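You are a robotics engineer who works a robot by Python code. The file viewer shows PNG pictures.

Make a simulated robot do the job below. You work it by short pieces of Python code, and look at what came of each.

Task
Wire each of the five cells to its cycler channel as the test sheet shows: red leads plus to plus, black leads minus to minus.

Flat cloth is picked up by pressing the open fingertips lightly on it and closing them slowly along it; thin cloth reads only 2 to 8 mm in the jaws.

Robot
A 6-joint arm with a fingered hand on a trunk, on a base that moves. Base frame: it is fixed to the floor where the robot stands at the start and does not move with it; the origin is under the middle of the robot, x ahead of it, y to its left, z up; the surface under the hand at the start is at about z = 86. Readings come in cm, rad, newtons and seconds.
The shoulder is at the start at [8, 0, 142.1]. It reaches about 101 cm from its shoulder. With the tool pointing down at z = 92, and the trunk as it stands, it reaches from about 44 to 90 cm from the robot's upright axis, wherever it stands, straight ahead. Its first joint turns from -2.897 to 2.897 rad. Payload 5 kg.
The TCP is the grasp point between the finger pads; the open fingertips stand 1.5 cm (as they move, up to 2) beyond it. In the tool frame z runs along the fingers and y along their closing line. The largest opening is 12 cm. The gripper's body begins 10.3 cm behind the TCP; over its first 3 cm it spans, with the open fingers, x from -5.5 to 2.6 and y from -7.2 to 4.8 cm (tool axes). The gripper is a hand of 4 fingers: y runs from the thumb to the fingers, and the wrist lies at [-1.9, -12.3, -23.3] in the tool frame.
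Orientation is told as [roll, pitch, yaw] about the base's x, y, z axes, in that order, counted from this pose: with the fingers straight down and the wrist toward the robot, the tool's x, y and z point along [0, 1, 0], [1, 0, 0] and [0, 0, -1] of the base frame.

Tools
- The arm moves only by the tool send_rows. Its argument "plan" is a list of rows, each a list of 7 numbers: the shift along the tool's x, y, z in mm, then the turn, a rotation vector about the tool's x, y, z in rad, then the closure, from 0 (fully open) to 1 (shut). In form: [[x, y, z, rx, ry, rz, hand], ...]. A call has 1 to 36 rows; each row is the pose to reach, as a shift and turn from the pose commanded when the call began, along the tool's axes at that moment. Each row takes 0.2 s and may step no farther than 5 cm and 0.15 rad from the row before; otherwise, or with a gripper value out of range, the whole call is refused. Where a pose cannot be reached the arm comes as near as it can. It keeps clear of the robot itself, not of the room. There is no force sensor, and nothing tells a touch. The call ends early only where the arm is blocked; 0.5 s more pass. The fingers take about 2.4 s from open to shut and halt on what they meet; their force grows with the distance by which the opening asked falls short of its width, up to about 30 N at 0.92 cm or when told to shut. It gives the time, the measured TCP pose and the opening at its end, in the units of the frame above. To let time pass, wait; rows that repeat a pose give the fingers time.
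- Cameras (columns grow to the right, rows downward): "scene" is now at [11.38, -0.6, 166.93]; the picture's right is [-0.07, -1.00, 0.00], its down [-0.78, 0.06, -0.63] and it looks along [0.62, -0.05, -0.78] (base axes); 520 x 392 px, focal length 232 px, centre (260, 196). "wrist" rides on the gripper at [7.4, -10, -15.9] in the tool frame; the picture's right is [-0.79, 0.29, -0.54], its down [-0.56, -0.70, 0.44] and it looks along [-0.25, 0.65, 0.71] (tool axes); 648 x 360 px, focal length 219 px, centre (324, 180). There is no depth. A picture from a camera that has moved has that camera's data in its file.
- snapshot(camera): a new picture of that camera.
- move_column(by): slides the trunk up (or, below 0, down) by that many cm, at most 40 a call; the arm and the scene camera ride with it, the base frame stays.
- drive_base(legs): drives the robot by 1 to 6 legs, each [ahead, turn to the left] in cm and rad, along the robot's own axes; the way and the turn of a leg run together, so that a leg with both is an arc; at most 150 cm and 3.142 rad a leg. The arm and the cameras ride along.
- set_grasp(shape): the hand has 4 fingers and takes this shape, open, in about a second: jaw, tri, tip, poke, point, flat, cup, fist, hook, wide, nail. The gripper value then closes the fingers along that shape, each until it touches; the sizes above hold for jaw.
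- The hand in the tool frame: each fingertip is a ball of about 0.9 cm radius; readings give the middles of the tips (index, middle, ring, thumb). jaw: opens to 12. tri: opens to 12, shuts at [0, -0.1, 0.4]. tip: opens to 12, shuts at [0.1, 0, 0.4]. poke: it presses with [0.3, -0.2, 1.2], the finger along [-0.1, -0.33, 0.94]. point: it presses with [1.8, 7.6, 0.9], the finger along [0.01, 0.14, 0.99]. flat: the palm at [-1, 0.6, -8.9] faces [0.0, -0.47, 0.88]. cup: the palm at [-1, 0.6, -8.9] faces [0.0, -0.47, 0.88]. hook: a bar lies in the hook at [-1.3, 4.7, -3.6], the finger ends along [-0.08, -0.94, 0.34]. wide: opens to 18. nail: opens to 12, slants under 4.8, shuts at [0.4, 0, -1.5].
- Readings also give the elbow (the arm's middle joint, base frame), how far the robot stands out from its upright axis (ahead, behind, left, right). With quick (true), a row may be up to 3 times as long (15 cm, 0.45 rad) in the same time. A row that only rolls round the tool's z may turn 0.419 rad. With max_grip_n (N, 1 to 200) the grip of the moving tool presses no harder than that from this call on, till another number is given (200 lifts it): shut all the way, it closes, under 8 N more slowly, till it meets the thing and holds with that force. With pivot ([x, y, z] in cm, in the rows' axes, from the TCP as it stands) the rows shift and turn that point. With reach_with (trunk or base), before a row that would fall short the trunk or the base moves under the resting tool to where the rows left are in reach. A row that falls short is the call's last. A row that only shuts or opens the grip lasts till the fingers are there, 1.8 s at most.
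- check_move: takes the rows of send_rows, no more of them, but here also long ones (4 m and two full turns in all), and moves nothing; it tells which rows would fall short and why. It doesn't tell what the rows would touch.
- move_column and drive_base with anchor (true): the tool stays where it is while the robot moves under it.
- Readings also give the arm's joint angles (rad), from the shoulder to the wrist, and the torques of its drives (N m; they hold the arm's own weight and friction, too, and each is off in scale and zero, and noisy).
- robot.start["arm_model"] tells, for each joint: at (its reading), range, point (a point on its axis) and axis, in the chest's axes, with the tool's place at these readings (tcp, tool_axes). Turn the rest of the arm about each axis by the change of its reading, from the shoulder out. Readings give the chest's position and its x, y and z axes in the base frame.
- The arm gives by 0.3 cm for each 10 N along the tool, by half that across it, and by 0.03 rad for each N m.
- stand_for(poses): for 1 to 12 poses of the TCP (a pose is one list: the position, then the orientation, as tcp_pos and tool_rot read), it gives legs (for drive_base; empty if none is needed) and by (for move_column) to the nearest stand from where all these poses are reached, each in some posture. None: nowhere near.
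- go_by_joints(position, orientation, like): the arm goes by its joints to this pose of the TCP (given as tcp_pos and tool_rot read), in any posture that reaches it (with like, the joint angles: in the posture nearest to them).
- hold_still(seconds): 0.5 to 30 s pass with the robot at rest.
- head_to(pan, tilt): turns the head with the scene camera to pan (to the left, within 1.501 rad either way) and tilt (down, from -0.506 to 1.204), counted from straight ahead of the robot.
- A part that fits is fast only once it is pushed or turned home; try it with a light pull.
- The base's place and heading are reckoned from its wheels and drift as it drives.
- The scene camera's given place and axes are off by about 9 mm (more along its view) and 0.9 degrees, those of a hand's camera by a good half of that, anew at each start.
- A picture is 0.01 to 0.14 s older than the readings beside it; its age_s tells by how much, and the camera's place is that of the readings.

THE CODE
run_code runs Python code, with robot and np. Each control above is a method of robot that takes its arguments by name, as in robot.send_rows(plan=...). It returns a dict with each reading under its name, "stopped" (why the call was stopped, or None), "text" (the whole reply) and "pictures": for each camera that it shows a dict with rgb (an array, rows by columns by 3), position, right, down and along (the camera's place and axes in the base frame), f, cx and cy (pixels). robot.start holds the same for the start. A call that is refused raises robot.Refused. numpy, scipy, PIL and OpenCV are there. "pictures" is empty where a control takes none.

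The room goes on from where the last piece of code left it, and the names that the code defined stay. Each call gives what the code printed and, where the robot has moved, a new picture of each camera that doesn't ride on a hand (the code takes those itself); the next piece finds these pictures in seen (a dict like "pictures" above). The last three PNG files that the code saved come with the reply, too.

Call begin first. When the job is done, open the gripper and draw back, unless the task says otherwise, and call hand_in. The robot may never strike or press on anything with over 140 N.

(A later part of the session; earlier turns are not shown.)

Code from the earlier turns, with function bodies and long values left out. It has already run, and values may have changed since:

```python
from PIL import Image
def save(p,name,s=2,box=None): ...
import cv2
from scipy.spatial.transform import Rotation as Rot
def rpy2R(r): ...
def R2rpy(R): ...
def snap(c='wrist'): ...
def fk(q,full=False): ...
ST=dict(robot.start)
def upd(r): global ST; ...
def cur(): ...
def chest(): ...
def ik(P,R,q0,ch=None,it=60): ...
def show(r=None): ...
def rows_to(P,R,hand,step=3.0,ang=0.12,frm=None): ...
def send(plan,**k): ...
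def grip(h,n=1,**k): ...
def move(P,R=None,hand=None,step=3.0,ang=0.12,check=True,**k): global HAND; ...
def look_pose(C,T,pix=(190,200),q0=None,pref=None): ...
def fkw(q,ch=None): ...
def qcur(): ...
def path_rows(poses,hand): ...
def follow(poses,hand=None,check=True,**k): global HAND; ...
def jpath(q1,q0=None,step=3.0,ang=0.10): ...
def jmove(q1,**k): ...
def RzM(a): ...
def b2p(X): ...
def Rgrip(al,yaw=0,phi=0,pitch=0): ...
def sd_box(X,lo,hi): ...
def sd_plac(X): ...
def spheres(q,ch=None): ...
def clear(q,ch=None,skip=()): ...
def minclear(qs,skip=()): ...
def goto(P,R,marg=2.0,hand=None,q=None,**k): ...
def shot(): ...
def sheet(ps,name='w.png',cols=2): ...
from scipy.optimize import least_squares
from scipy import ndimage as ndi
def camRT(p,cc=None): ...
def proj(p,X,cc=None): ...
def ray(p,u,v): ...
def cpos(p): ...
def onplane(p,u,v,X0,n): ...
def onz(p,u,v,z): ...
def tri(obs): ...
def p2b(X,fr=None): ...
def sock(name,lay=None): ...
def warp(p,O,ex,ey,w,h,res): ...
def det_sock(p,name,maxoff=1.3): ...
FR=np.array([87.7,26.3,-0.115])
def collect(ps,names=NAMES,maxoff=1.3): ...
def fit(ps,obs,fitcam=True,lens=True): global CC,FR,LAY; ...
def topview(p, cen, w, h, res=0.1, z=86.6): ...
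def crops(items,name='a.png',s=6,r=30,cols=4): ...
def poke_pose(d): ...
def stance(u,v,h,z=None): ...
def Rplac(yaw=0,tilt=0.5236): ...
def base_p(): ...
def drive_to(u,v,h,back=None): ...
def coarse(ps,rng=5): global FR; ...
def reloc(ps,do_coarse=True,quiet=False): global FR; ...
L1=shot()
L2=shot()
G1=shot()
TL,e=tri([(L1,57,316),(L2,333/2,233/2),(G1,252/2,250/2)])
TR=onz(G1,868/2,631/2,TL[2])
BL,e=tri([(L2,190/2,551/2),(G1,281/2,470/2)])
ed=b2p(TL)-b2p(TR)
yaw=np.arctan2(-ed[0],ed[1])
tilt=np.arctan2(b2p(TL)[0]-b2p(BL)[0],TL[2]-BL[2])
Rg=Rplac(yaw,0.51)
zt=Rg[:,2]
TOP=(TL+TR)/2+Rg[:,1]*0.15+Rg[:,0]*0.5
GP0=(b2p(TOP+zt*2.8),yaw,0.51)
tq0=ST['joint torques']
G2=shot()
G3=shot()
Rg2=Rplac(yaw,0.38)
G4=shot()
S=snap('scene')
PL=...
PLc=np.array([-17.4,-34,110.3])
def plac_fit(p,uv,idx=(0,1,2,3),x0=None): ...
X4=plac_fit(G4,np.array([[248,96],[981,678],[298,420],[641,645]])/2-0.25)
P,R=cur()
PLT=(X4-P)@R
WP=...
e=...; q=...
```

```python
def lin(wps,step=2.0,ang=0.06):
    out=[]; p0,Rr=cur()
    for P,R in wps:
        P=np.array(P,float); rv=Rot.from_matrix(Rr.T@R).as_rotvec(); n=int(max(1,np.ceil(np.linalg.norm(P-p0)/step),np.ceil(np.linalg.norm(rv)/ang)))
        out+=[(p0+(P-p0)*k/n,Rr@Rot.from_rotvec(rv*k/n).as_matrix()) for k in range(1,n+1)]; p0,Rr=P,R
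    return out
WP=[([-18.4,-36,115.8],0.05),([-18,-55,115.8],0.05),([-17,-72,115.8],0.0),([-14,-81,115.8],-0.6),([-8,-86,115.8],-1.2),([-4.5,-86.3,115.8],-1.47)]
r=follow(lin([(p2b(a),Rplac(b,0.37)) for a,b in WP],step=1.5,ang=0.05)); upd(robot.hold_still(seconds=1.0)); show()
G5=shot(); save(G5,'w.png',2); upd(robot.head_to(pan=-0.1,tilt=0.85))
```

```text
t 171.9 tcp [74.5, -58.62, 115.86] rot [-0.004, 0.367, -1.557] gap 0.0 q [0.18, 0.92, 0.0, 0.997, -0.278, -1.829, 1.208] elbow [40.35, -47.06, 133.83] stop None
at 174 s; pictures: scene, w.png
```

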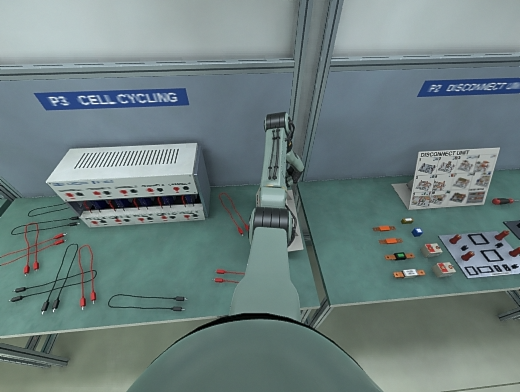

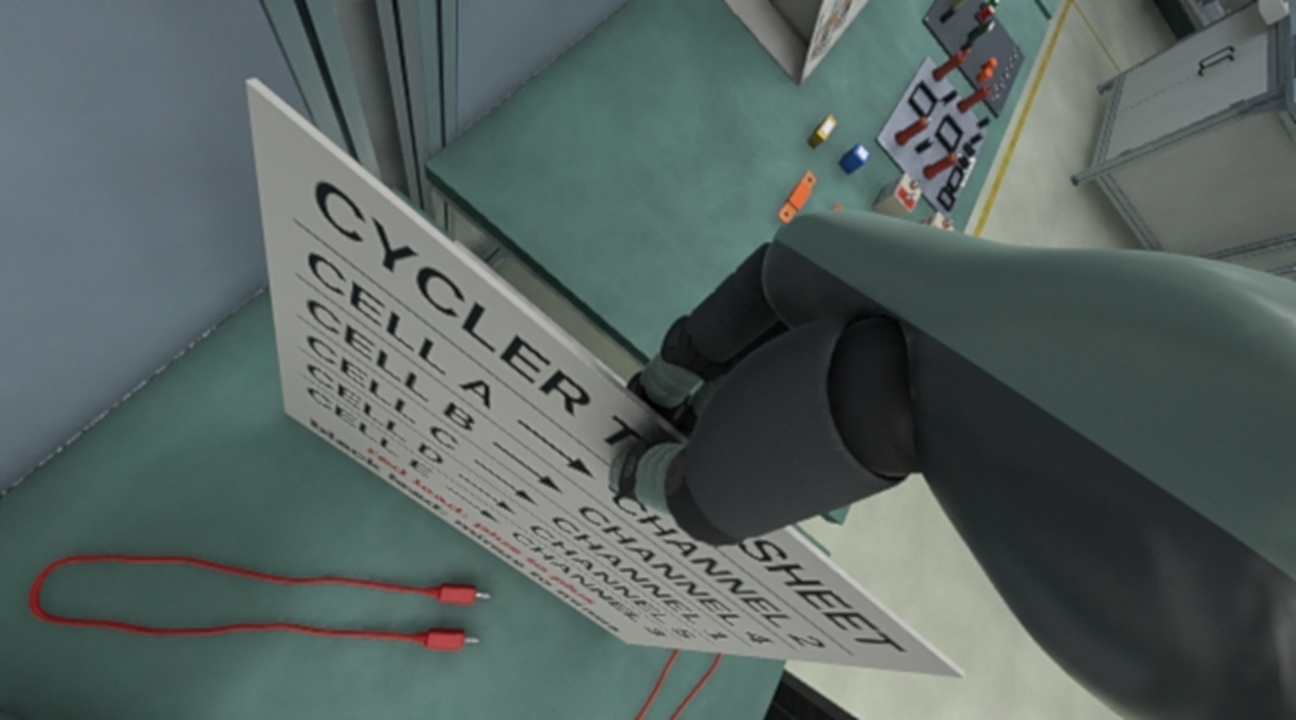

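```python
def plac_fit2(p,uv):
    P,R=p['tcp']; X0=P+PLT@R.T
    def X(x): return (X0-P)@Rot.from_rotvec(x[:3]).as_matrix().T+P+x[3:]
    s=least_squares(lambda x:(proj(p,X(x)[:4])-np.array(uv)).ravel(),np.zeros(6)); print('fit',s.x,np.abs(s.fun).max().round(1)); return X(s.x)
print(b2p(plac_fit2(G5,np.array([[247,81],[965,676],[286,412],[629,643]])/2-0.25)))
print('plugs',b2p(onz(G5,489/2,596/2,86.6)),b2p(onz(G5,478/2,641/2,86.6)),'R1',b2p(onz(G5,677/2,652/2,86.2)))
WP=[([-4.5,-86.5,112.6],-1.47,0.38),([-4.5,-88.3,111.4],-1.49,0.44),([-4.5,-90.0,110.4],-1.52,0.51)]
follow(lin([(p2b(a),Rplac(b,c)) for a,b,c in WP],step=0.5,ang=0.02)); G6=shot(); show(); save(G6,'w.png',2)
```

```text
fit [ 0.01 -0.03 -0.01  0.04 -0.09 -0.07] 1.7
[[ 13.28 -87.05 118.47]
 [-22.72 -87.01 118.61]
 [ 13.18 -76.82  89.71]
 [-22.82 -76.78  89.84]
 [ 13.17 -95.78  92.9 ]
 [-22.83 -95.74  93.04]]
plugs [ -9.93 -73.2   86.6 ] [-11.55 -69.76  86.6 ] R1 [-31.   -78.25  86.2 ]
t 177.8 tcp [74.18, -62.36, 110.51] rot [0.008, 0.511, -1.608] gap 0.0 q [0.284, 0.96, 0.0, 0.757, -0.126, -1.665, 1.225] elbow [40.12, -50.38, 135.69] stop None
at 178 s; pictures: scene, w.png
```

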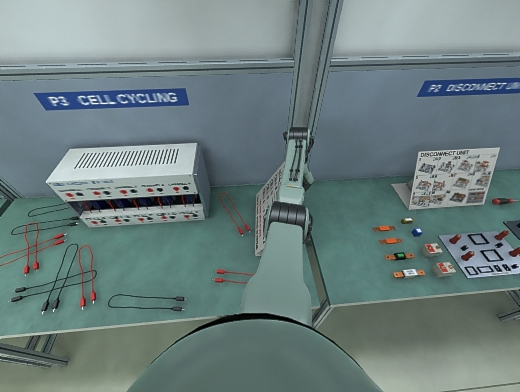

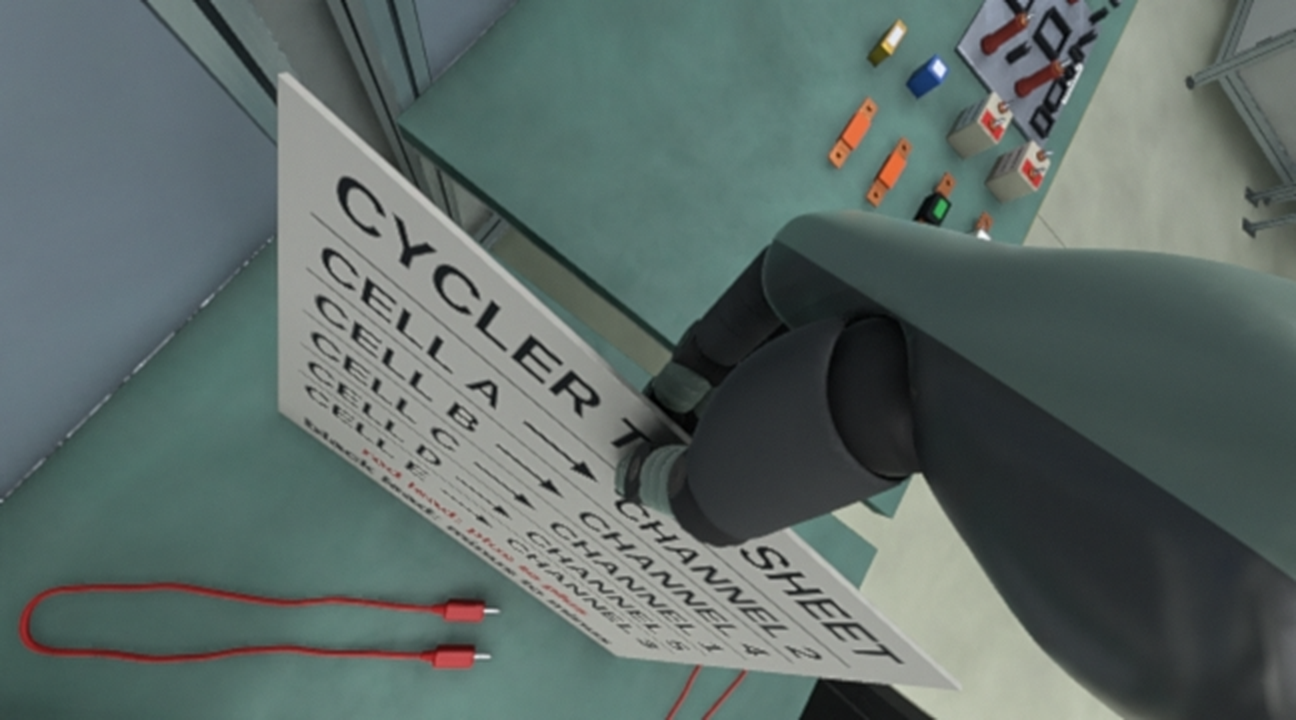

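```python
X6=b2p(plac_fit2(G6,np.array([[279,75],[962,690],[279,411],[617,656]])/2-0.25)); print(X6)
if X6[2:,2].max()<87.3:
    HAND=0.5; grip(0.8,1); grip(0.5,2)
    P,R=cur(); move(P-R[:,2]*5+[0,0,1.5],R,step=1.5); show()
    G7=shot(); save(G7,'w.png',2)
```

```text
fit [ 0.03 -0.04 -0.05 -0.31 -0.04 -0.2 ] 1.1
[[ 12.76 -92.8  112.89]
 [-23.1  -89.57 112.94]
 [ 14.07 -77.86  86.29]
 [-21.79 -74.63  86.35]
 [ 12.34 -97.01  86.2 ]
 [-23.51 -93.78  86.25]]
t 182.6 tcp [74.05, -64.6, 116.18] rot [0.005, 0.512, -1.607] gap 5.67 q [0.316, 1.023, 0.0, 0.796, -0.126, -1.766, 1.182] elbow [40.82, -51.87, 137.78] stop None
at 183 s; pictures: scene, w.png
```

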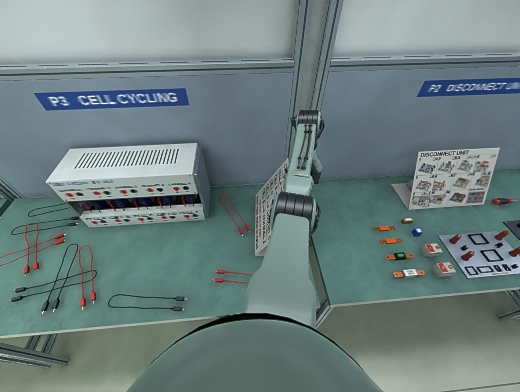

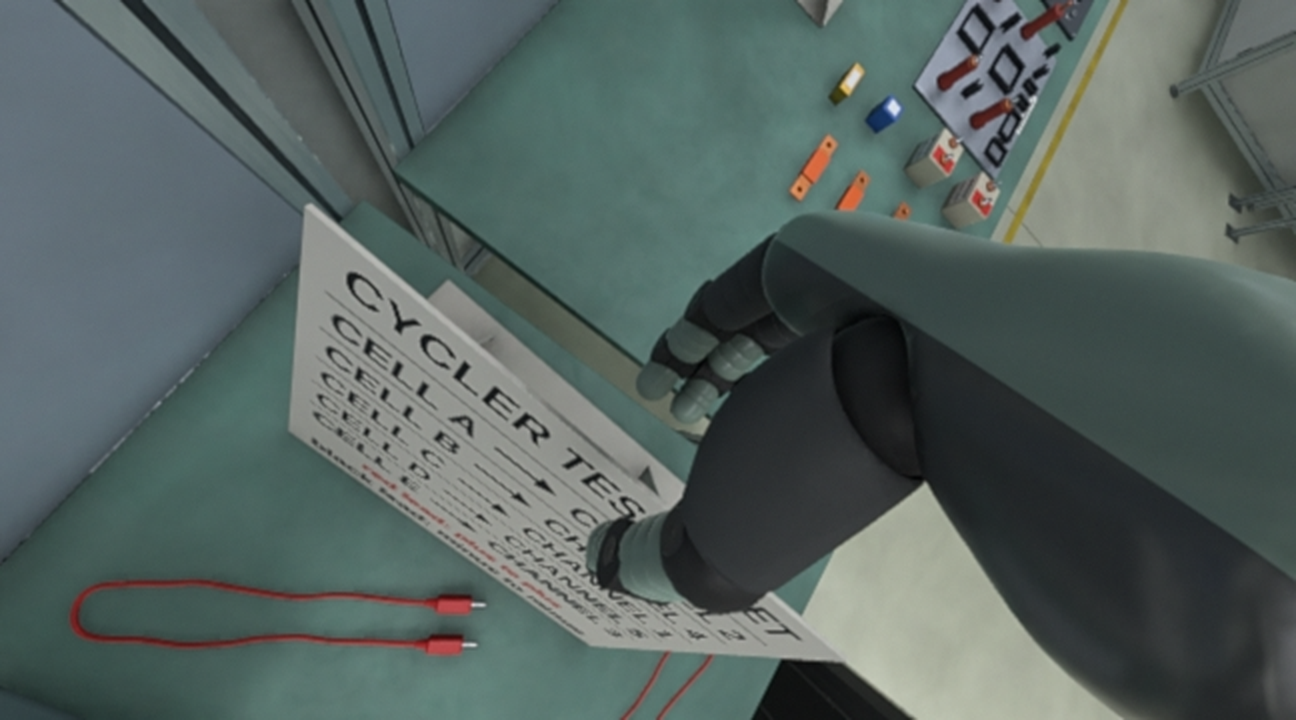

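```python
PLAC=dict(on=True,c=np.array([-5.2,-91.2]),yaw=-1.66)
def sd_plac(X):
    X=(X-[PLAC['c'][0],PLAC['c'][1],0])@RzM(PLAC['yaw'])
    tri_=np.array([[-15.2,86],[4.4,86],[0.3,113.0]]); Y=X[:,[0,2]]; ds=[]; ins=np.ones(len(X),bool)
    for i in range(3):
        a,b=tri_[i],tri_[(i+1)%3]; t=np.clip((Y-a)@(b-a)/((b-a)@(b-a)),0,1); ds.append(np.linalg.norm(Y-a-t[:,None]*(b-a),axis=1))
        ins&=((b-a)[0]*(Y-a)[:,1]-(b-a)[1]*(Y-a)[:,0])>=0
    d2=np.min(ds,0)*np.where(ins,-1,1); dv=np.abs(X[:,1])-18.1
    return np.hypot(np.maximum(d2,0),np.maximum(dv,0))+np.minimum(np.maximum(d2,dv),0)
P,R=cur(); move(P+RzM(FR[2])@[-6,10,6],Rplac(-1.0,0.2)); 
upd(robot.set_grasp(shape='tip')); HAND=0.87; grip(0.87,2)
Sx=snap('scene'); cam=Sx['position']; print(b2p(cam))
rng=np.random.default_rng(0); res=[]
for k in range(40000):
    q=np.array([rng.uniform(-.5,.9),rng.uniform(0.4,1.6),0,rng.uniform(1.5,2.5),rng.uniform(-2.5,2.5),rng.uniform(-1.95,1.95),rng.uniform(-2.9,2.9)])
    if k>12000: break
    P,R=fkw(q); d=P+R@[-1,0,-3]-cam; L=np.linalg.norm(d); d/=L
    if abs(d@R[:,1])>0.96 and -0.75<d[2]<0.2: res.append((L,d@R[:,1],q,b2p(P)))
res.sort(key=lambda a:a[0])
for a in res[:14]: print(a)
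```

```text
[-70.   -72.34 180.98]
(np.float64(4.751739845093912), np.float64(0.9895456624797505), array([-0.27,  1.39,  0.  ,  2.35, -0.11,  1.26, -0.73]), array([-75.33, -70.65, 179.33]))
(np.float64(7.513807288060185), np.float64(0.9860886051676985), array([ 0.01,  1.52,  0.  ,  2.23, -0.24,  1.6 , -0.87]), array([-72.25, -67.17, 175.79]))
(np.float64(12.277252461852113), np.float64(0.9796024015067183), array([0.74, 1.45, 0.  , 2.27, 0.59, 1.25, 1.34]), array([-78.96, -80.25, 178.65]))
(np.float64(15.77829437648026), np.float64(-0.9706998190819354), array([ 0.01,  1.22,  0.  ,  2.15,  0.4 ,  1.44, -1.87]), array([-60.28, -85.74, 178.36]))
(np.float64(15.974764384033154), np.float64(-0.9749640267514794), array([ 0.03,  1.32,  0.  ,  1.98,  0.22,  1.71, -1.98]), array([-58.21, -81.88, 176.37]))
(np.float64(17.026206770701496), np.float64(-0.9634806123463168), array([ 0.45,  0.84,  0.  ,  2.27,  0.22,  1.14, -1.62]), array([-62.37, -87.02, 178.39]))
(np.float64(17.581021162050433), np.float64(-0.9799031380626188), array([ 0.75,  0.97,  0.  ,  2.25,  0.18,  1.47, -2.17]), array([-70.89, -86.38, 169.94]))
(np.float64(17.92626192106682), np.float64(0.9644287344553713), array([ 0.33,  1.34,  0.  ,  2.33, -0.64,  1.73, -1.02]), array([-62.3 , -60.93, 169.9 ]))
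(np.float64(18.635343434004234), np.float64(-0.9904378617827502), array([ 0.05,  0.99,  0.  ,  2.21, -0.37,  1.33,  1.86]), array([-58.22, -59.54, 172.63]))
(np.float64(18.703598674130795), np.float64(0.9738340058582461), array([-0.11,  1.3 ,  0.  ,  2.3 , -0.79,  1.47, -1.16]), array([-67.65, -54.66, 177.14]))
(np.float64(19.547430398991413), np.float64(-0.9760104723095743), array([ 0.8 ,  0.53,  0.  ,  2.44,  0.18,  0.87, -0.86]), array([-62.82, -89.83, 177.82]))
(np.float64(20.974616918603576), np.float64(0.9678012996770234), array([ 0.25,  1.26,  0.  ,  2.37, -1.96, -1.13, -2.31]), array([-68.28, -92.88, 183.78]))
(np.float64(21.01939217808581), np.float64(0.9650281423042862), array([0.43, 1.03, 0.  , 2.46, 1.18, 0.99, 0.95]), array([-69.99, -92.77, 181.25]))
(np.float64(21.660173469274373), np.float64(0.998166182274973), array([-0.11,  1.28,  0.  ,  2.45, -1.26,  1.1 , -1.03]), array([-67.3 , -51.04, 186.02]))
at 188 s; pictures: scene
```

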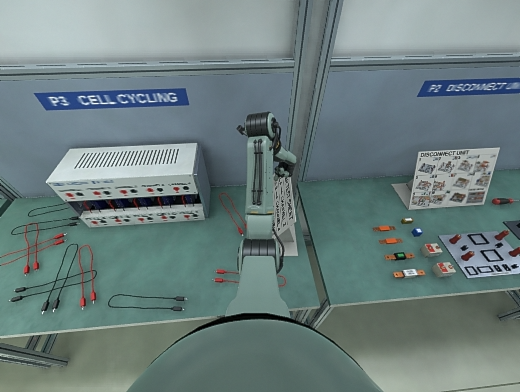

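```python
c=[a for a in res if 28<a[0]<50 and a[3][0]>-48 and a[2][5]<-0.3 and abs(a[2][4])<1.9]
for a in c[:12]: print(round(a[0]),round(a[1],2),a[2],a[3])
```

```text
32 0.96 [-0.5   1.12  0.    2.26 -1.59 -1.   -1.69] [-39.61 -78.58 186.77]
33 0.98 [ 0.24  0.83  0.    2.42  1.6  -1.12  1.98] [-41.82 -56.81 179.46]
34 0.99 [-0.37  1.13  0.    2.35 -1.55 -1.62 -2.26] [-38.89 -85.86 173.8 ]
35 0.96 [ 0.13  1.24  0.    2.36  1.3  -1.41  1.98] [-42.39 -50.09 186.82]
35 0.99 [-0.05  1.11  0.    2.37  1.46 -1.39  1.99] [-47.21 -44.84 181.98]
38 0.98 [-0.23  0.74  0.    2.36  1.47 -0.94  1.9 ] [-44.14 -44.59 179.93]
39 0.97 [ 0.62  0.61  0.    2.47  0.78 -0.63  2.23] [-34.68 -86.69 181.47]
39 1.0 [-0.02  1.36  0.    2.02 -1.53 -1.59 -1.82] [-40.02 -96.88 182.7 ]
40 1.0 [ 0.84  0.72  0.    2.43  1.56 -1.56  2.13] [-33.46 -76.98 165.77]
40 1.0 [-0.08  0.65  0.    2.47 -1.4  -1.32 -2.18] [-39.14 -93.92 166.69]
40 0.96 [ 0.65  0.96  0.    2.43  0.76 -1.12  2.23] [-31.   -82.88 187.48]
41 0.96 [ 0.09  0.8   0.    2.21 -1.63 -1.32 -2.1 ] [-40.97 -99.07 170.97]
at 188 s; pictures: none, as the robot has not moved
```

```python
q=np.array([0.8,0.72,0,2.40,1.56,-1.56,2.13]); print(minclear(jpath(q)))
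r=jmove(q); show()
upd(robot.head_to(pan=-0.1,tilt=0.4)); Sx=snap('scene'); P,R=cur()
im=warp(Sx,P+R@[0,0,-8],R[:,0],R[:,2],600,700,0.04)
for x in range(-10,12,2):
    cv2.line(im,(int(299.5+x/0.04),690),(int(299.5+x/0.04),700),(255,255,0),1)
for z in range(-20,6,2):
    cv2.line(im,(0,int(349.5+(z+8)/0.04)),(10,int(349.5+(z+8)/0.04)),(255,255,0),1); cv2.putText(im,str(z),(12,int(354+(z+8)/0.04)),0,0.4,(255,255,0))
cv2.drawMarker(im,(300,550),(255,0,0),0,12,1)
Image.fromarray(im).save('a.png'); print(R.T@(Sx['position']-P),ST['fingertips'])
```

```text
{'table': (35.2, 'upper'), 'cycler': (29.8, 'fing'), 'wall': (24.2, 'fing'), 'plac': (12.1, 'fing')}
t 193.3 tcp [47.62, -46.05, 165.96] rot [1.959, 0.45, -0.163] gap 1.64 q [0.792, 0.721, 0.0, 2.405, 1.546, -1.56, 2.142] elbow [25.85, -60.44, 128.0] stop None
[  1.29 -40.92   1.61] [[0.14, 1.62, 0.43], [-1.24, -0.4, -5.51], [-3.35, -0.77, -6.55], [-0.01, -1.8, 0.3]]
at 195 s; pictures: scene, a.png
```

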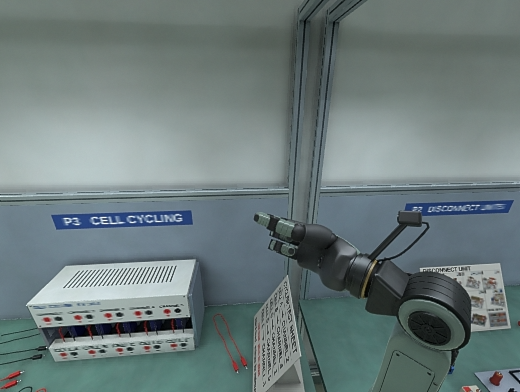

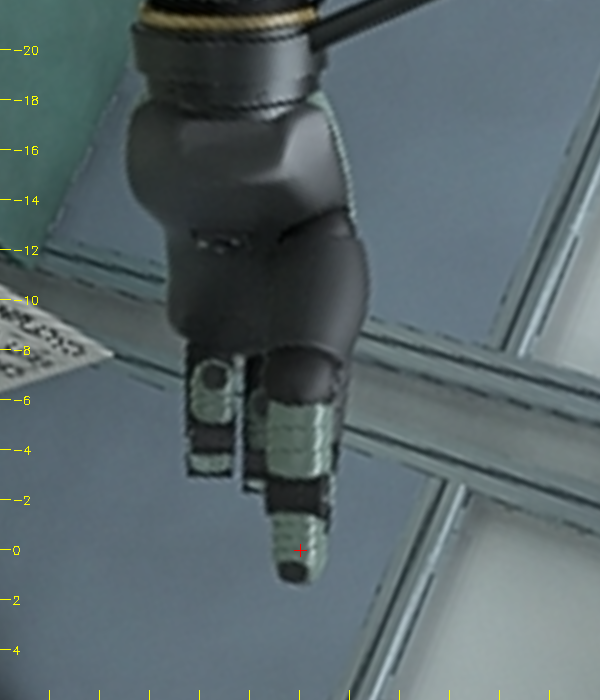

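```python
for uv in [(398,211),(421,211),(398,226),(421,226),(429,224),(410,250)]: print(R.T@(onplane(Sx,*uv,P+R@[0,-10.5,0],R[:,1])-P))
HS=[([0,1.7,0.4],0.9,'tip'),([0,-1.7,0.4],0.9,'tip'),([0.3,3.3,-2],1.1,'fing'),([0.5,4.5,-5],1.3,'fing'),([0,-3.2,-2],1.2,'fing'),([0,-4.6,-5],1.5,'fing'),([0,-4.3,-9],2.6,'hand'),
    ([-1.4,1.5,-3.3],1.1,'fing'),([-3.7,1.5,-4],1.2,'fing'),([-3.5,-1,-5],1.1,'fing'),([0.5,2.5,-8.5],2.2,'hand'),([-3.6,2.5,-9],2.3,'hand'),([-1.6,-1.5,-12],4.2,'hand'),([-1.8,-5,-14.5],4,'hand'),([-1.9,-8.1,-17.7],3.8,'hand'),
    ([7.7,-10.6,-16],2.0,'cam'),([4.5,-9.5,-18],1.8,'cam')]
def ik_all(P,R,ch):
    # closed form, elbow down, both wrist branches
    c,C=ch; Pc=C.T@(np.array(P)-c); Rc=C.T@R
    W=Pc+Rc@WRT-SH; q0=-np.arctan2(W[1],W[0]); r=np.hypot(W[0],W[1]); D=np.hypot(r,W[2])
    ce=(D*D-L1_*L1_-L2_*L2_)/(2*L1_*L2_)
    if abs(ce)>1: return []
    e=np.arccos(ce); a=np.arctan2(r,-W[2])-np.arctan2(L2_*np.sin(e),L1_+L2_*np.cos(e))
    q1=a-O1; q3=e+O1-O2
    Ra=RzM(-q0)@Rot.from_euler('y',-(q1+q3)).as_matrix()
    M=Ra.T@Rc@RZ0.T
    A,B,G=Rot.from_matrix(M).as_euler('ZYZ'); out=[]
    for a_,b_,g_ in ((A,B,G),(A+np.pi,-B,G+np.pi)):
        w=lambda x:(x+np.pi)%(2*np.pi)-np.pi
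        out.append(np.array([q0,q1,0,q3,w(-a_),-b_,w(-g_)]))
    return out
p_,RZ0,pts,_,_=fk(np.zeros(7),True); SH=pts[1]; WRT=RZ0.T@(pts[4]-p_)
L1_=np.linalg.norm(pts[2]-pts[1]); L2_=np.linalg.norm(pts[4]-pts[2]); O1=np.arctan2(pts[2][0]-pts[1][0],pts[1][2]-pts[2][2]); O2=np.arctan2(pts[4][0]-pts[2][0],pts[2][2]-pts[4][2])
print(WRT,ik_all(*cur(),chest()),ST['joint angles'])
def qmargin(q):
    ex=8+L1_*np.sin(q[1]+O1)*np.cos(q[0])
    return min((2.007-abs(q[5]))/0.25,(abs(q[5])-0.25)/0.3,(q[3]-0.35)/0.4,(2.5-q[3])/0.2,(2.86-abs(q[4]))/0.3,(3.0-abs(q[6]))/0.25,(ex-2)/5)
def best_q(P,R,ch):
    s=[q for q in ik_all(P,R,ch) if q[5]<0]
    return s[0] if s else None
def find_stance(poses,us=range(-90,-57,4),vs=range(-70,30,5),hs=(0,),zs=(156,150,144),top=5,pref=None):
    out=[]
    for u in us:
      for v in vs:
        for h in hs:
          for z in zs:
            ch=stance(u,v,h,z); qs=[best_q(P,R,ch) for P,R in poses]
            if any(q is None for q in qs): continue
            m=min(qmargin(q) for q in qs)
            if m>0: out.append((round(m,2),u,v,h,z,qs))
    out.sort(key=lambda a:-a[0])
    for a in out[:top]: print(a[:5],[q.round(1).tolist() for q in a[5]])
    return out
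AL=0.58
def pick_pose(u,v,yaw,dz=0,al=None): return p2b([u,v,87.3+dz]),Rgrip(AL if al is None else al,yaw)
def ins_pose(n,back=2.0,phi=0): return p2b(sock(n)+[-back,0,0]),Rgrip(AL,0,phi)
o=find_stance([pick_pose(-28,-59,1.5),pick_pose(-28,-59,1.5,8),ins_pose('E+'),ins_pose('E+',8)])
o=find_stance([pick_pose(-37,-45,-1.6),pick_pose(-37,-45,-1.6,8),ins_pose('E-'),ins_pose('E-',8)])
```

```text
[  7.87 -10.5  -16.1 ]
[  9.01 -10.5  -18.97]
[  6.01 -10.5  -16.78]
[  7.14 -10.5  -19.64]
[  7.78 -10.5  -20.55]
[  3.64 -10.5  -19.33]
[ -1.95 -12.3  -23.3 ] [array([ 0.79,  0.72,  0.  ,  2.4 ,  1.55, -1.56,  2.14]), array([ 0.79,  0.72,  0.  ,  2.4 , -1.59,  1.56, -1.  ])] [0.791, 0.721, 0.0, 2.403, 1.546, -1.56, 2.138]
(np.float64(1.72), -74, -35, 0, 156) [[1.0, 0.2, 0.0, 1.1, 0.9, -1.4, -0.9], [1.0, 0.2, 0.0, 1.4, 0.8, -1.6, -0.7], [-0.1, 0.3, 0.0, 1.0, -0.8, -1.0, 2.2], [-0.1, 0.2, 0.0, 1.3, -0.8, -1.1, 2.1]]
(np.float64(1.65), -78, -45, 0, 150) [[0.8, 0.0, 0.0, 1.5, 0.8, -1.4, -0.6], [0.8, 0.0, 0.0, 1.8, 0.8, -1.5, -0.4], [-0.3, 0.5, 0.0, 1.0, -0.8, -1.2, 2.2], [-0.3, 0.3, 0.0, 1.3, -0.8, -1.3, 2.2]]
(np.float64(1.65), -78, -40, 0, 150) [[0.8, 0.1, 0.0, 1.4, 0.8, -1.4, -0.6], [0.8, 0.1, 0.0, 1.7, 0.8, -1.6, -0.5], [-0.2, 0.4, 0.0, 1.1, -0.8, -1.2, 2.1], [-0.2, 0.3, 0.0, 1.3, -0.8, -1.3, 2.1]]
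(np.float64(1.64), -74, -40, 0, 156) [[0.9, 0.1, 0.0, 1.3, 0.9, -1.4, -0.8], [0.9, 0.1, 0.0, 1.6, 0.8, -1.5, -0.6], [-0.2, 0.4, 0.0, 1.0, -0.9, -1.1, 2.3], [-0.2, 0.2, 0.0, 1.3, -0.8, -1.2, 2.2]]
(np.float64(1.6), -70, -40, 0, 156) [[1.0, 0.0, 0.0, 1.3, 0.8, -1.4, -0.9], [1.0, 0.0, 0.0, 1.6, 0.8, -1.6, -0.7], [-0.2, 0.2, 0.0, 1.2, -0.8, -1.2, 2.2], [-0.2, 0.1, 0.0, 1.4, -0.8, -1.2, 2.2]]
(np.float64(1.26), -58, 10, 0, 150) [[1.0, 0.3, 0.0, 1.2, -0.8, -1.5, 2.4], [1.0, 0.3, 0.0, 1.5, -0.8, -1.7, 2.2], [0.9, 0.5, 0.0, 1.0, -0.0, -0.6, 0.9], [1.0, 0.4, 0.0, 1.1, 0.1, -0.7, 0.7]]
(np.float64(1.24), -58, 15, 0, 144) [[1.1, 0.4, 0.0, 1.3, -0.8, -1.5, 2.3], [1.1, 0.4, 0.0, 1.5, -0.8, -1.7, 2.1], [1.0, 0.6, 0.0, 1.0, 0.0, -0.7, 0.8], [1.1, 0.5, 0.0, 1.1, 0.1, -0.8, 0.7]]
(np.float64(1.14), -62, 15, 0, 144) [[1.0, 0.4, 0.0, 1.2, -0.8, -1.6, 2.4], [1.0, 0.4, 0.0, 1.4, -0.9, -1.7, 2.2], [0.9, 0.7, 0.0, 0.8, -0.0, -0.7, 0.9], [1.0, 0.6, 0.0, 1.0, 0.1, -0.8, 0.7]]
(np.float64(1.12), -58, 5, 0, 150) [[0.9, 0.2, 0.0, 1.4, -0.8, -1.6, 2.4], [0.9, 0.2, 0.0, 1.6, -0.9, -1.7, 2.3], [0.9, 0.4, 0.0, 1.2, -0.1, -0.7, 0.9], [1.0, 0.3, 0.0, 1.3, 0.0, -0.8, 0.8]]
(np.float64(1.08), -58, 0, 0, 156) [[0.9, 0.1, 0.0, 1.3, -0.8, -1.5, 2.6], [0.9, 0.1, 0.0, 1.6, -0.8, -1.7, 2.4], [0.8, 0.3, 0.0, 1.1, -0.2, -0.6, 1.1], [0.9, 0.2, 0.0, 1.3, -0.1, -0.6, 0.9]]
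at 195 s; pictures: none, as the robot has not moved
```

```python
HS[-2]=([7.6,-10.6,-17.6],2.4,'cam')
def tuck():
    qn=np.array([0.0,0.35,0,2.15,0,-1.5,0.6]); o=minclear(jpath(qn))
    if min(v[0] for v in o.values())<3: print('tuck too near',o); return False
    r=jmove(qn); return r is not None and not r['stopped']
def goq(P,R,marg=2.0,hand=None,skip=(),**k):
    q1=best_q(P,R,chest())
    if q1 is None or qmargin(q1)<-0.8 or abs(q1[5])>2.007 or abs(q1[6])>3.0: print('unreachable',q1); return None
    qs=jpath(q1); o=minclear(qs,skip)
    if min(v[0] for v in o.values())<marg: print('too near',o); return None
    return follow([fkw(x) for x in qs[:-1]]+[(np.array(P,float),R)],hand=hand,**k)
def relocate(vc=None):
    vc=np.clip(base_p()[1],-40,-5) if vc is None else vc
    ps=[]
    for P,al,yaw in [([-16,vc-6,112],0.8,0.9),([-15,vc,106],0.8,0.3)]:
        if goq(p2b(P),Rgrip(al,yaw),marg=6) is not None: ps.append(shot())
    reloc(ps); return ps
if tuck():
    drive_to(-74,-38,0); ps=relocate(); print(base_p())
    upd(robot.head_to(pan=0,tilt=0.95))
    goq(*pick_pose(-30,-61,1.5,9),marg=3); show(); V1=shot(); save(V1,'w.png',2)
    Image.fromarray(topview(V1,(-30,-58),16,12,0.02)).save('a.png')
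```

```text
[[0, 1.3314219117315476], [34.55090558158623, 0], [0, -1.3417008702507311]] None [-74.02 -37.79  -0.03]
coarse 19.1 [ 0.34 -0.03 -0.01]
reloc n 29 rms 0.06 dFR [-0.176, -0.642, -0.009]
[-73.56 -37.81  -0.02]
t 220.4 tcp [50.4, -31.36, 96.23] rot [0.584, 0.003, -0.169] gap 1.64 q [1.014, 0.112, 0.0, 1.539, 0.841, -1.642, -0.689] elbow [21.23, -12.91, 116.13] stop None
at 221 s; pictures: scene, w.png, a.png
```

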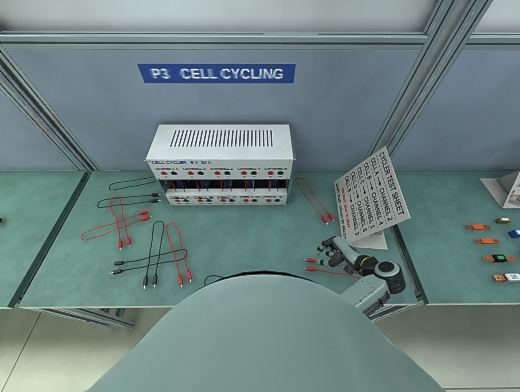

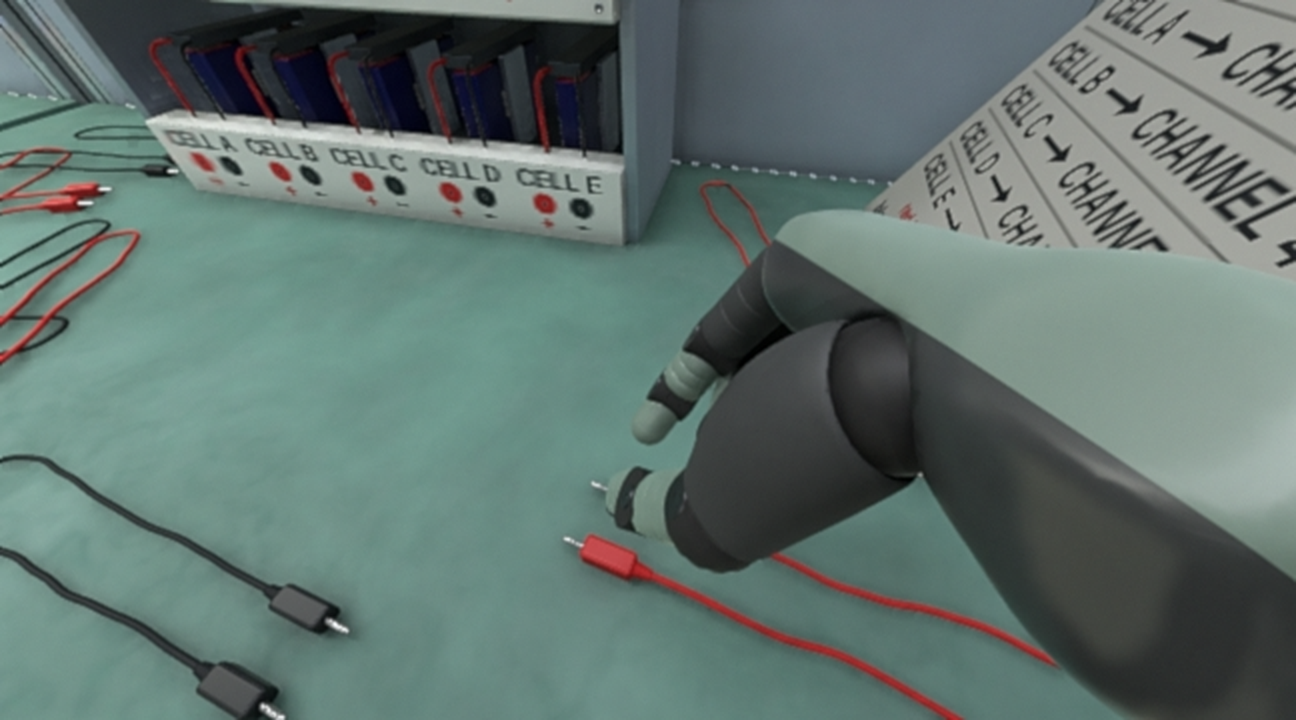

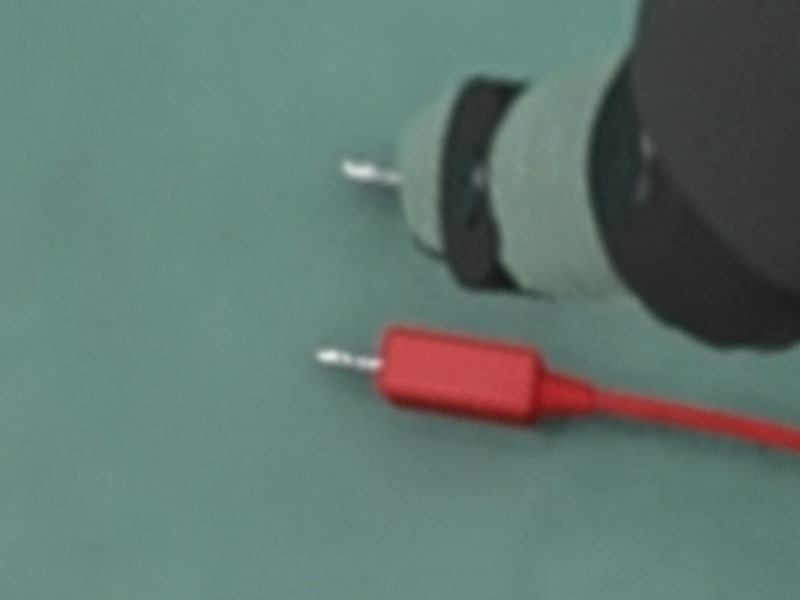

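```python
goq(*pick_pose(-30,-64,1.45,3.0),marg=2); V2=shot()
goq(p2b([-35,-62,91]),Rgrip(0.5,0.5,0.2),marg=2); V3=shot(); show()
sheet([V2,V3],'w.png',2)
its=[]
for p in (V1,V2,V3):
    for X in ([-31.3,-58.8,86.7],[-27.7,-59.2,86.7]): its.append((p,*proj(p,p2b(X))))
print([np.round(i[1:],1) for i in its])
crops(its,'a.png',s=6,r=40,cols=2)
```

```text
too near {'table': (1.0, 'tip'), 'cycler': (28.3, 'fing'), 'wall': (44.9, 'fing'), 'plac': (7.5, 'hand')}
t 222.9 tcp [50.41, -34.49, 90.43] rot [0.577, -0.003, -0.222] gap 1.64 q [1.049, 0.173, 0.0, 1.288, 0.843, -1.494, -0.827] elbow [22.38, -15.01, 116.03] stop None
[array([300.8, 274.6]), array([312. , 246.8]), array([266.4, 251.5]), array([281.6, 220.3]), array([266.5, 251.5]), array([281.7, 220.4])]
at 223 s; pictures: scene, w.png, a.png
```

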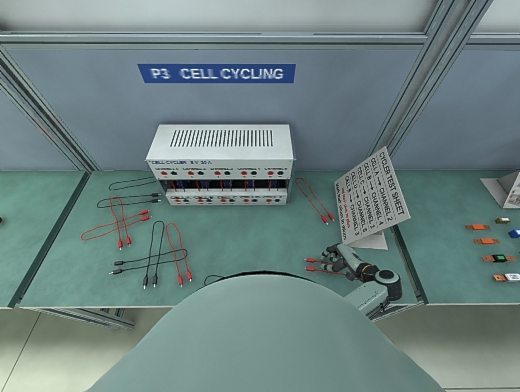

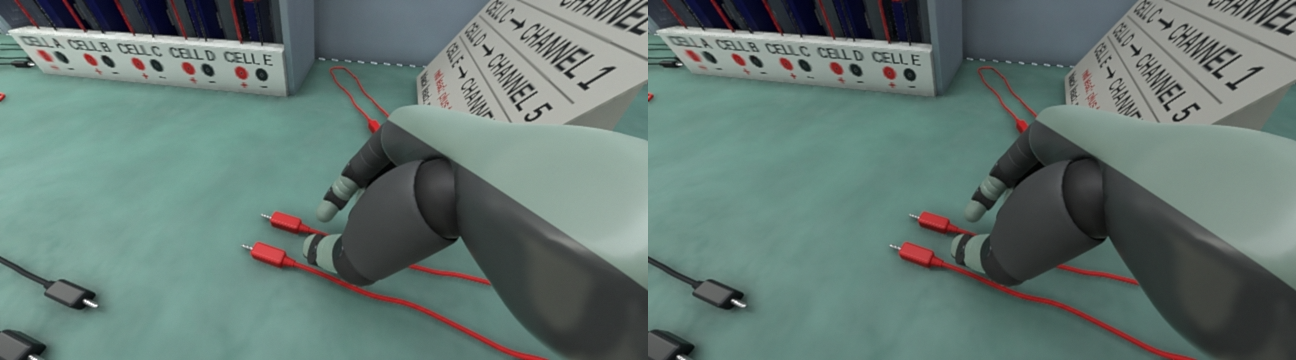

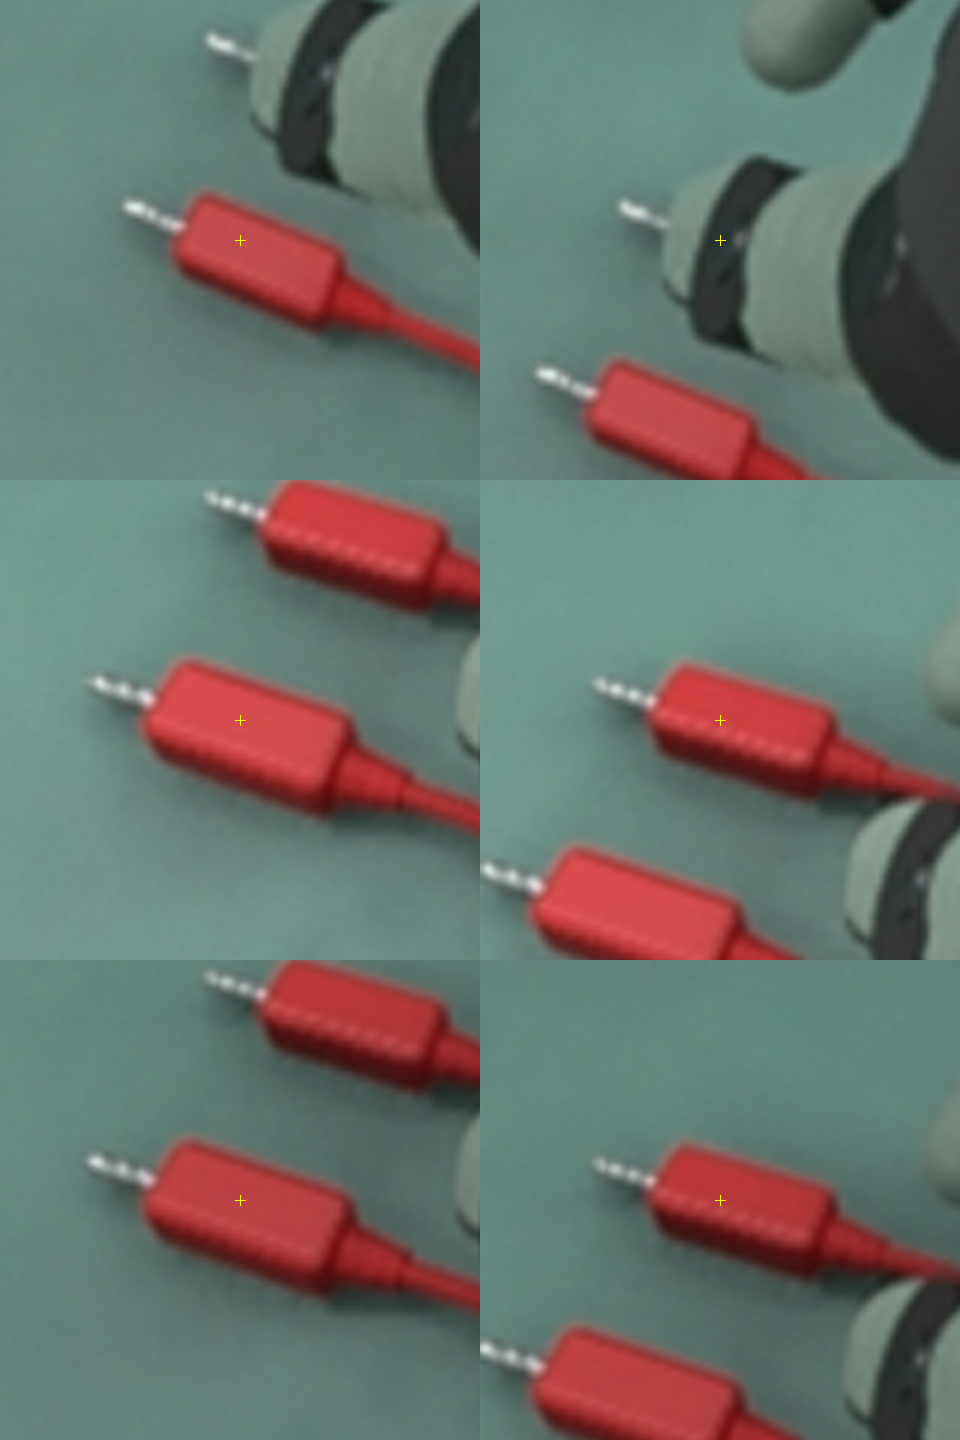

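```python
P,R=cur(); move(P+[0,0,4],R)
goq(p2b([-36,-62,92.5]),Rgrip(0.5,0.3,0.2),marg=2); V3=shot(); show()
goq(p2b([-36,-56,92.5]),Rgrip(0.35,-0.3,0.3),marg=2); V4=shot(); show()
def sd_poly(pts,Q):
    h=cv2.convexHull(pts.astype(np.float32),returnPoints=False)[:,0]; A=pts[h]; B=np.roll(A,-1,0); E=B-A
    D=Q[:,None,:]-A[None]; t=np.clip((D*E).sum(-1)/((E*E).sum(-1)+1e-12),0,1); d=np.linalg.norm(D-t[...,None]*E,axis=-1).min(1)
    cr=E[None,:,0]*D[...,1]-E[None,:,1]*D[...,0]; ins=(cr>=0).all(1)|(cr<=0).all(1)
    return np.where(ins,-d,d)
PD=np.array([3.0,1.4,1.2,0.2,1.2,0.42,0.28,1.4,0.2]) # L,W,H,r, relief len,r0,r1, pin len, pin r
_c=np.array([[a,b,c] for a in(-1,1) for b in(-1,1) for c in(-1,1)]); _t=np.linspace(0,2*np.pi,12,endpoint=False); _ring=np.c_[0*_t,np.cos(_t),np.sin(_t)]
def plug_sd(p,C,Rp,Q,pd=None):
    L,W,H,r,rl,r0,r1,pl,pr=PD if pd is None else pd
    Rc,t,f=camRT(p)[:3]; dep=(C-t)@Rc[:,2]; k=f/dep
    body=sd_poly(proj(p,C+(_c*[L/2-r,W/2-r,H/2-r])@Rp.T),Q)-r*k*1.03
    rel=sd_poly(proj(p,C+np.vstack([_ring*r0+[-L/2,0,0],_ring*r1+[-L/2-rl,0,0]])@Rp.T),Q)
    pin=sd_poly(proj(p,C+np.vstack([_ring*pr+[L/2,0,0],_ring*pr+[L/2+pl-0.1,0,0],_ring*pr*0.5+[L/2+pl,0,0]])@Rp.T),Q)
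    return body,rel,pin
def cov(sd,w=0.5): return 1/(1+np.exp(np.clip(sd/w,-30,30)))
def redness(im):
    im=im.astype(float); return np.clip(((im[...,0]-im[...,1])+30)/110,0,1)
def Rplug(yaw,pitch=0,roll=0): return RzM(FR[2]+yaw)@Rot.from_euler('y',pitch).as_matrix()@Rot.from_euler('x',roll).as_matrix()
def overlay(p,C,Rp,s=8,r=32,cen=None):
    u,v=np.round(proj(p,C) if cen is None else cen); M=np.array([[s,0,s*r-s*u],[0,s,s*r-s*v]],float); im=cv2.warpAffine(p['rgb'],M,(2*r*s,2*r*s),flags=cv2.INTER_CUBIC)
    gx,gy=np.meshgrid(np.arange(0,2*r*s,2),np.arange(0,2*r*s,2)); Q=np.c_[gx.ravel()/s+u-r,gy.ravel()/s+v-r]
    sd=np.min(plug_sd(p,C,Rp,Q),0); m=np.abs(sd)<0.13; im[gy.ravel()[m],gx.ravel()[m]]=(255,255,0); return im
VS=[V1,V2,V3,V4]; x0=np.array([-31.4,-59.3,86.65,1.45])
sheet([overlay(p,p2b(x0[:3]),Rplug(x0[3]),s=6) for p in VS],'a.png',4)
```

```text
t 227.1 tcp [44.42, -31.75, 92.52] rot [0.5, 0.204, -1.367] gap 1.64 q [0.93, -0.326, 0.0, 1.957, 0.258, -1.052, 0.478] elbow [12.85, 2.8, 115.97] stop None
CHECK: would fall short: row 3, 4, 5, 6, 7 (row 3: the arm would meet the robot's body; short by 1.1 cm and 0.087 rad; the last pose is in reach with the trunk moved by -15.0 cm; with reach_with the robot looks for a place from which the rows are in reach)
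fingertips at the last pose, as now bent (base fra
t 227.6 tcp [44.42, -31.75, 92.52] rot [0.5, 0.204, -1.367] gap 1.64 q [0.93, -0.326, 0.0, 1.957, 0.258, -1.052, 0.478] elbow [12.85, 2.8, 115.97] stop None
at 228 s; pictures: scene, a.png
```

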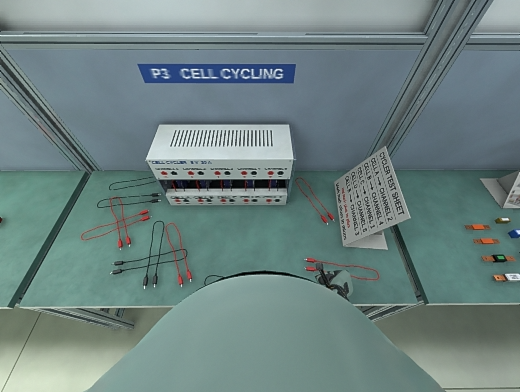

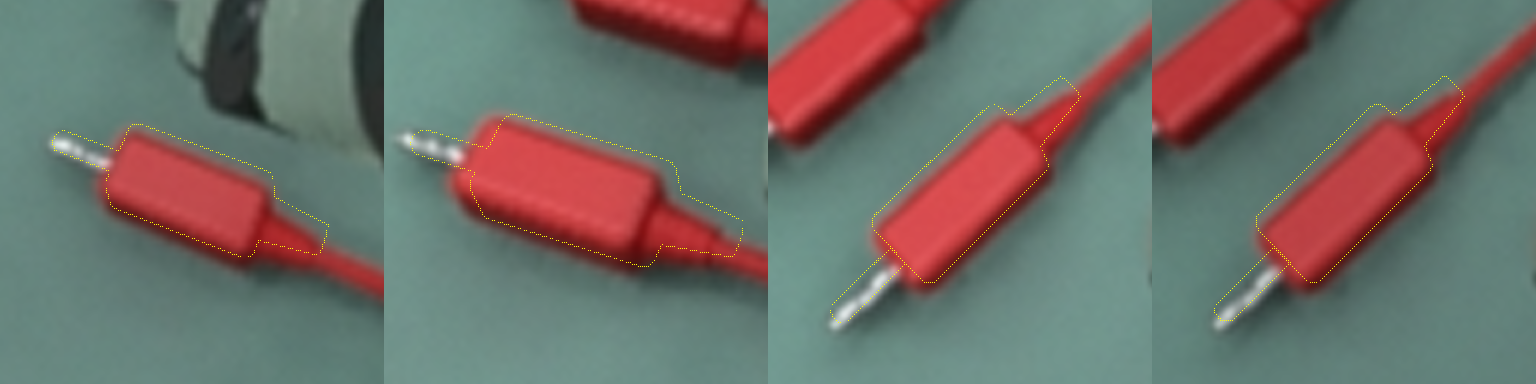

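```python
def feat_red(im):
    im=im.astype(float); return np.clip((im[...,0]/(im[...,1]+5)-0.72)/(2.3-0.72),0,1)
def feat_red(im):
    im=im.astype(float); bgG=np.median(im[...,1]); return im
def band(p,C,Rp,w=3.5,r=45):
    u,v=np.round(proj(p,C)).astype(int); gx,gy=np.meshgrid(np.arange(max(0,u-r),min(648,u+r)),np.arange(max(0,v-r),min(360,v+r))); Q=np.c_[gx.ravel(),gy.ravel()].astype(float)
    b,rl,pn=plug_sd(p,C,Rp,Q); sd=np.minimum(b,rl); e=proj(p,C-Rp[:,0]*(PD[0]/2+PD[4]))
    m=(np.abs(sd)<w)&(pn>2)&(np.linalg.norm(Q-e,axis=1)>7); return Q[m]
def chroma(p,Q):
    a=p['rgb'][Q[:,1].astype(int),Q[:,0].astype(int)].astype(float); return np.clip((a[:,0]-a[:,1]+34)/ (a[:,0]+a[:,1]*0.2+10)/0.9,0,1)
VS=[V1,V2,V3]; x=np.r_[x0,PD[:4]]
for it in range(3):
    Qs=[band(p,p2b(x[:3]),Rplug(x[3])) for p in VS]; Fs=[chroma(p,Q) for p,Q in zip(VS,Qs)]
    def res(y):
        pd=PD.copy(); pd[:4]=y[4:8]; o=[]
        for p,Q,F in zip(VS,Qs,Fs):
            b,rl,pn=plug_sd(p,p2b(y[:3]),Rplug(y[3]),Q,pd); o.append(cov(np.minimum(b,rl))-F)
        return np.concatenate(o)
    s=least_squares(res,x,diff_step=None,x_scale=0.1,jac='3-point'); x=s.x; PD[:4]=x[4:]; print(x,np.sqrt((s.fun**2).mean()))
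sheet([overlay(p,p2b(x[:3]),Rplug(x[3]),s=7) for p in VS],'a.png',3)
```

```text
[-31.65 -59.24  86.87   1.4    3.48   1.45   1.61   0.51] 0.12310686828079744
[-31.65 -59.25  86.87   1.4    3.48   1.47   1.56   0.51] 0.13023909237659337
[-31.65 -59.25  86.87   1.4    3.49   1.47   1.56   0.51] 0.13050412897098318
at 228 s; pictures: a.png
```

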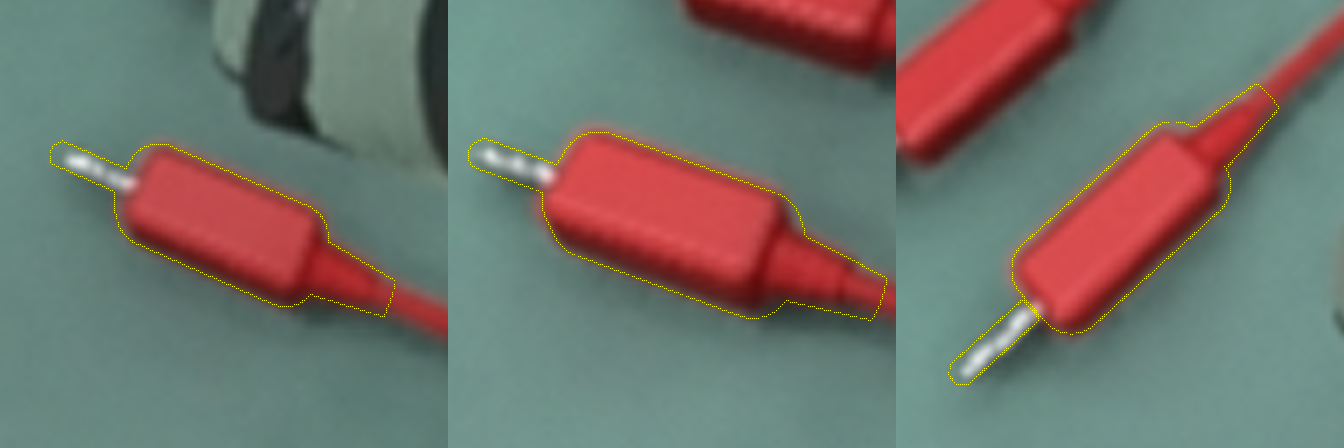

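```python
def contour(p,C,Rp,pd=None,ds=1.2):
    L,W,H,r=(PD if pd is None else pd)[:4]; Rc,t,f=camRT(p)[:3]; k=f/((C-t)@Rc[:,2])
    pts=proj(p,C+(_c*[L/2-r,W/2-r,H/2-r])@Rp.T); h=cv2.convexHull(pts.astype(np.float32),returnPoints=False)[:,0]; A=pts[h]; cen=A.mean(0); O=[];N=[]
    for a,b in zip(A,np.roll(A,-1,0)):
        l=np.linalg.norm(b-a)
        if l<0.5: continue
        n=np.array([(b-a)[1],-(b-a)[0]])/l; n*=np.sign(n@(a-cen))
        for s in np.linspace(0,1,max(2,int(l/ds)+1)): O.append(a+(b-a)*s+n*r*k*1.03); N.append(n)
    O=np.array(O);N=np.array(N); b,rl,pn=plug_sd(p,C,Rp,O,pd); m=(rl>1.5)&(pn>1.5)
    return O[m],N[m]
def edges(p,O,N,rng=2.5,mask=None,thr=6):
    g=p['rgb'][...,1].astype(np.float32); ts=np.arange(-rng-1,rng+1.01,0.25); out=[]
    T=np.c_[-N[:,1],N[:,0]]; prof=0
    for o in (-0.6,0,0.6):
        X=O[:,None]+N[:,None]*ts[None,:,None]+T[:,None]*o; prof=prof+ndi.map_coordinates(g,[X[...,1],X[...,0]],order=3,mode='nearest')/3
    d=ndi.gaussian_filter1d(prof,2,axis=1,order=1)*4; d[:,:4]=-99; d[:,-4:]=-99
    for i in range(len(O)):
        j=d[i].argmax()
        if d[i,j]<thr or j<=4 or j>=len(ts)-5: continue
        a,b,c=d[i,j-1:j+2]; t=ts[j]+0.25*0.5*(a-c)/(a-2*b+c); e=O[i]+N[i]*t
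        if mask is not None and mask[int(np.clip(round(e[1]),0,359)),int(np.clip(round(e[0]),0,647))]: continue
        out.append(e)
    return np.array(out).reshape(-1,2)
PD[:4]=[3.2,1.3,1.3,0.2]; x=np.r_[x[:4],PD[:3],np.zeros(6)]
for it in range(4):
    Es=[edges(p,*contour(p,p2b(x[:3]),Rplug(x[3]))) for p in VS]
    def res(y):
        pd=PD.copy(); pd[:3]=y[4:7]; o=[]
        for i,(p,E) in enumerate(zip(VS,Es)): o.append(plug_sd(p,p2b(y[:3]),Rplug(y[3]),E+y[7+2*i:9+2*i],pd)[0]/0.3)
        return np.concatenate(o+[y[7:]/0.15])
    s=least_squares(res,x,x_scale=0.1,loss='soft_l1'); x=s.x; PD[:3]=x[4:7]; print(x,np.median(np.abs(s.fun))*0.3,[len(E) for E in Es])
sheet([overlay(p,p2b(x[:3]),Rplug(x[3]),s=7) for p in VS],'a.png',3)
```

```text
[-31.66 -59.18  86.91   1.41   3.07   1.33   1.25  -0.81  -0.24   0.04   0.32   0.04  -0.12] 0.10051612332274575 [48, 58, 52]
[-31.65 -59.18  86.9    1.41   3.07   1.33   1.23  -0.83  -0.25   0.04   0.33   0.04  -0.12] 0.09802968077786778 [46, 56, 51]
[-31.66 -59.18  86.92   1.41   3.07   1.33   1.24  -0.81  -0.23   0.04   0.32   0.04  -0.12] 0.09583724111717629 [46, 56, 50]
[-31.66 -59.18  86.92   1.41   3.07   1.33   1.24  -0.81  -0.24   0.04   0.32   0.04  -0.12] 0.09773268986094365 [46, 56, 50]
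at 228 s; pictures: a.png
```

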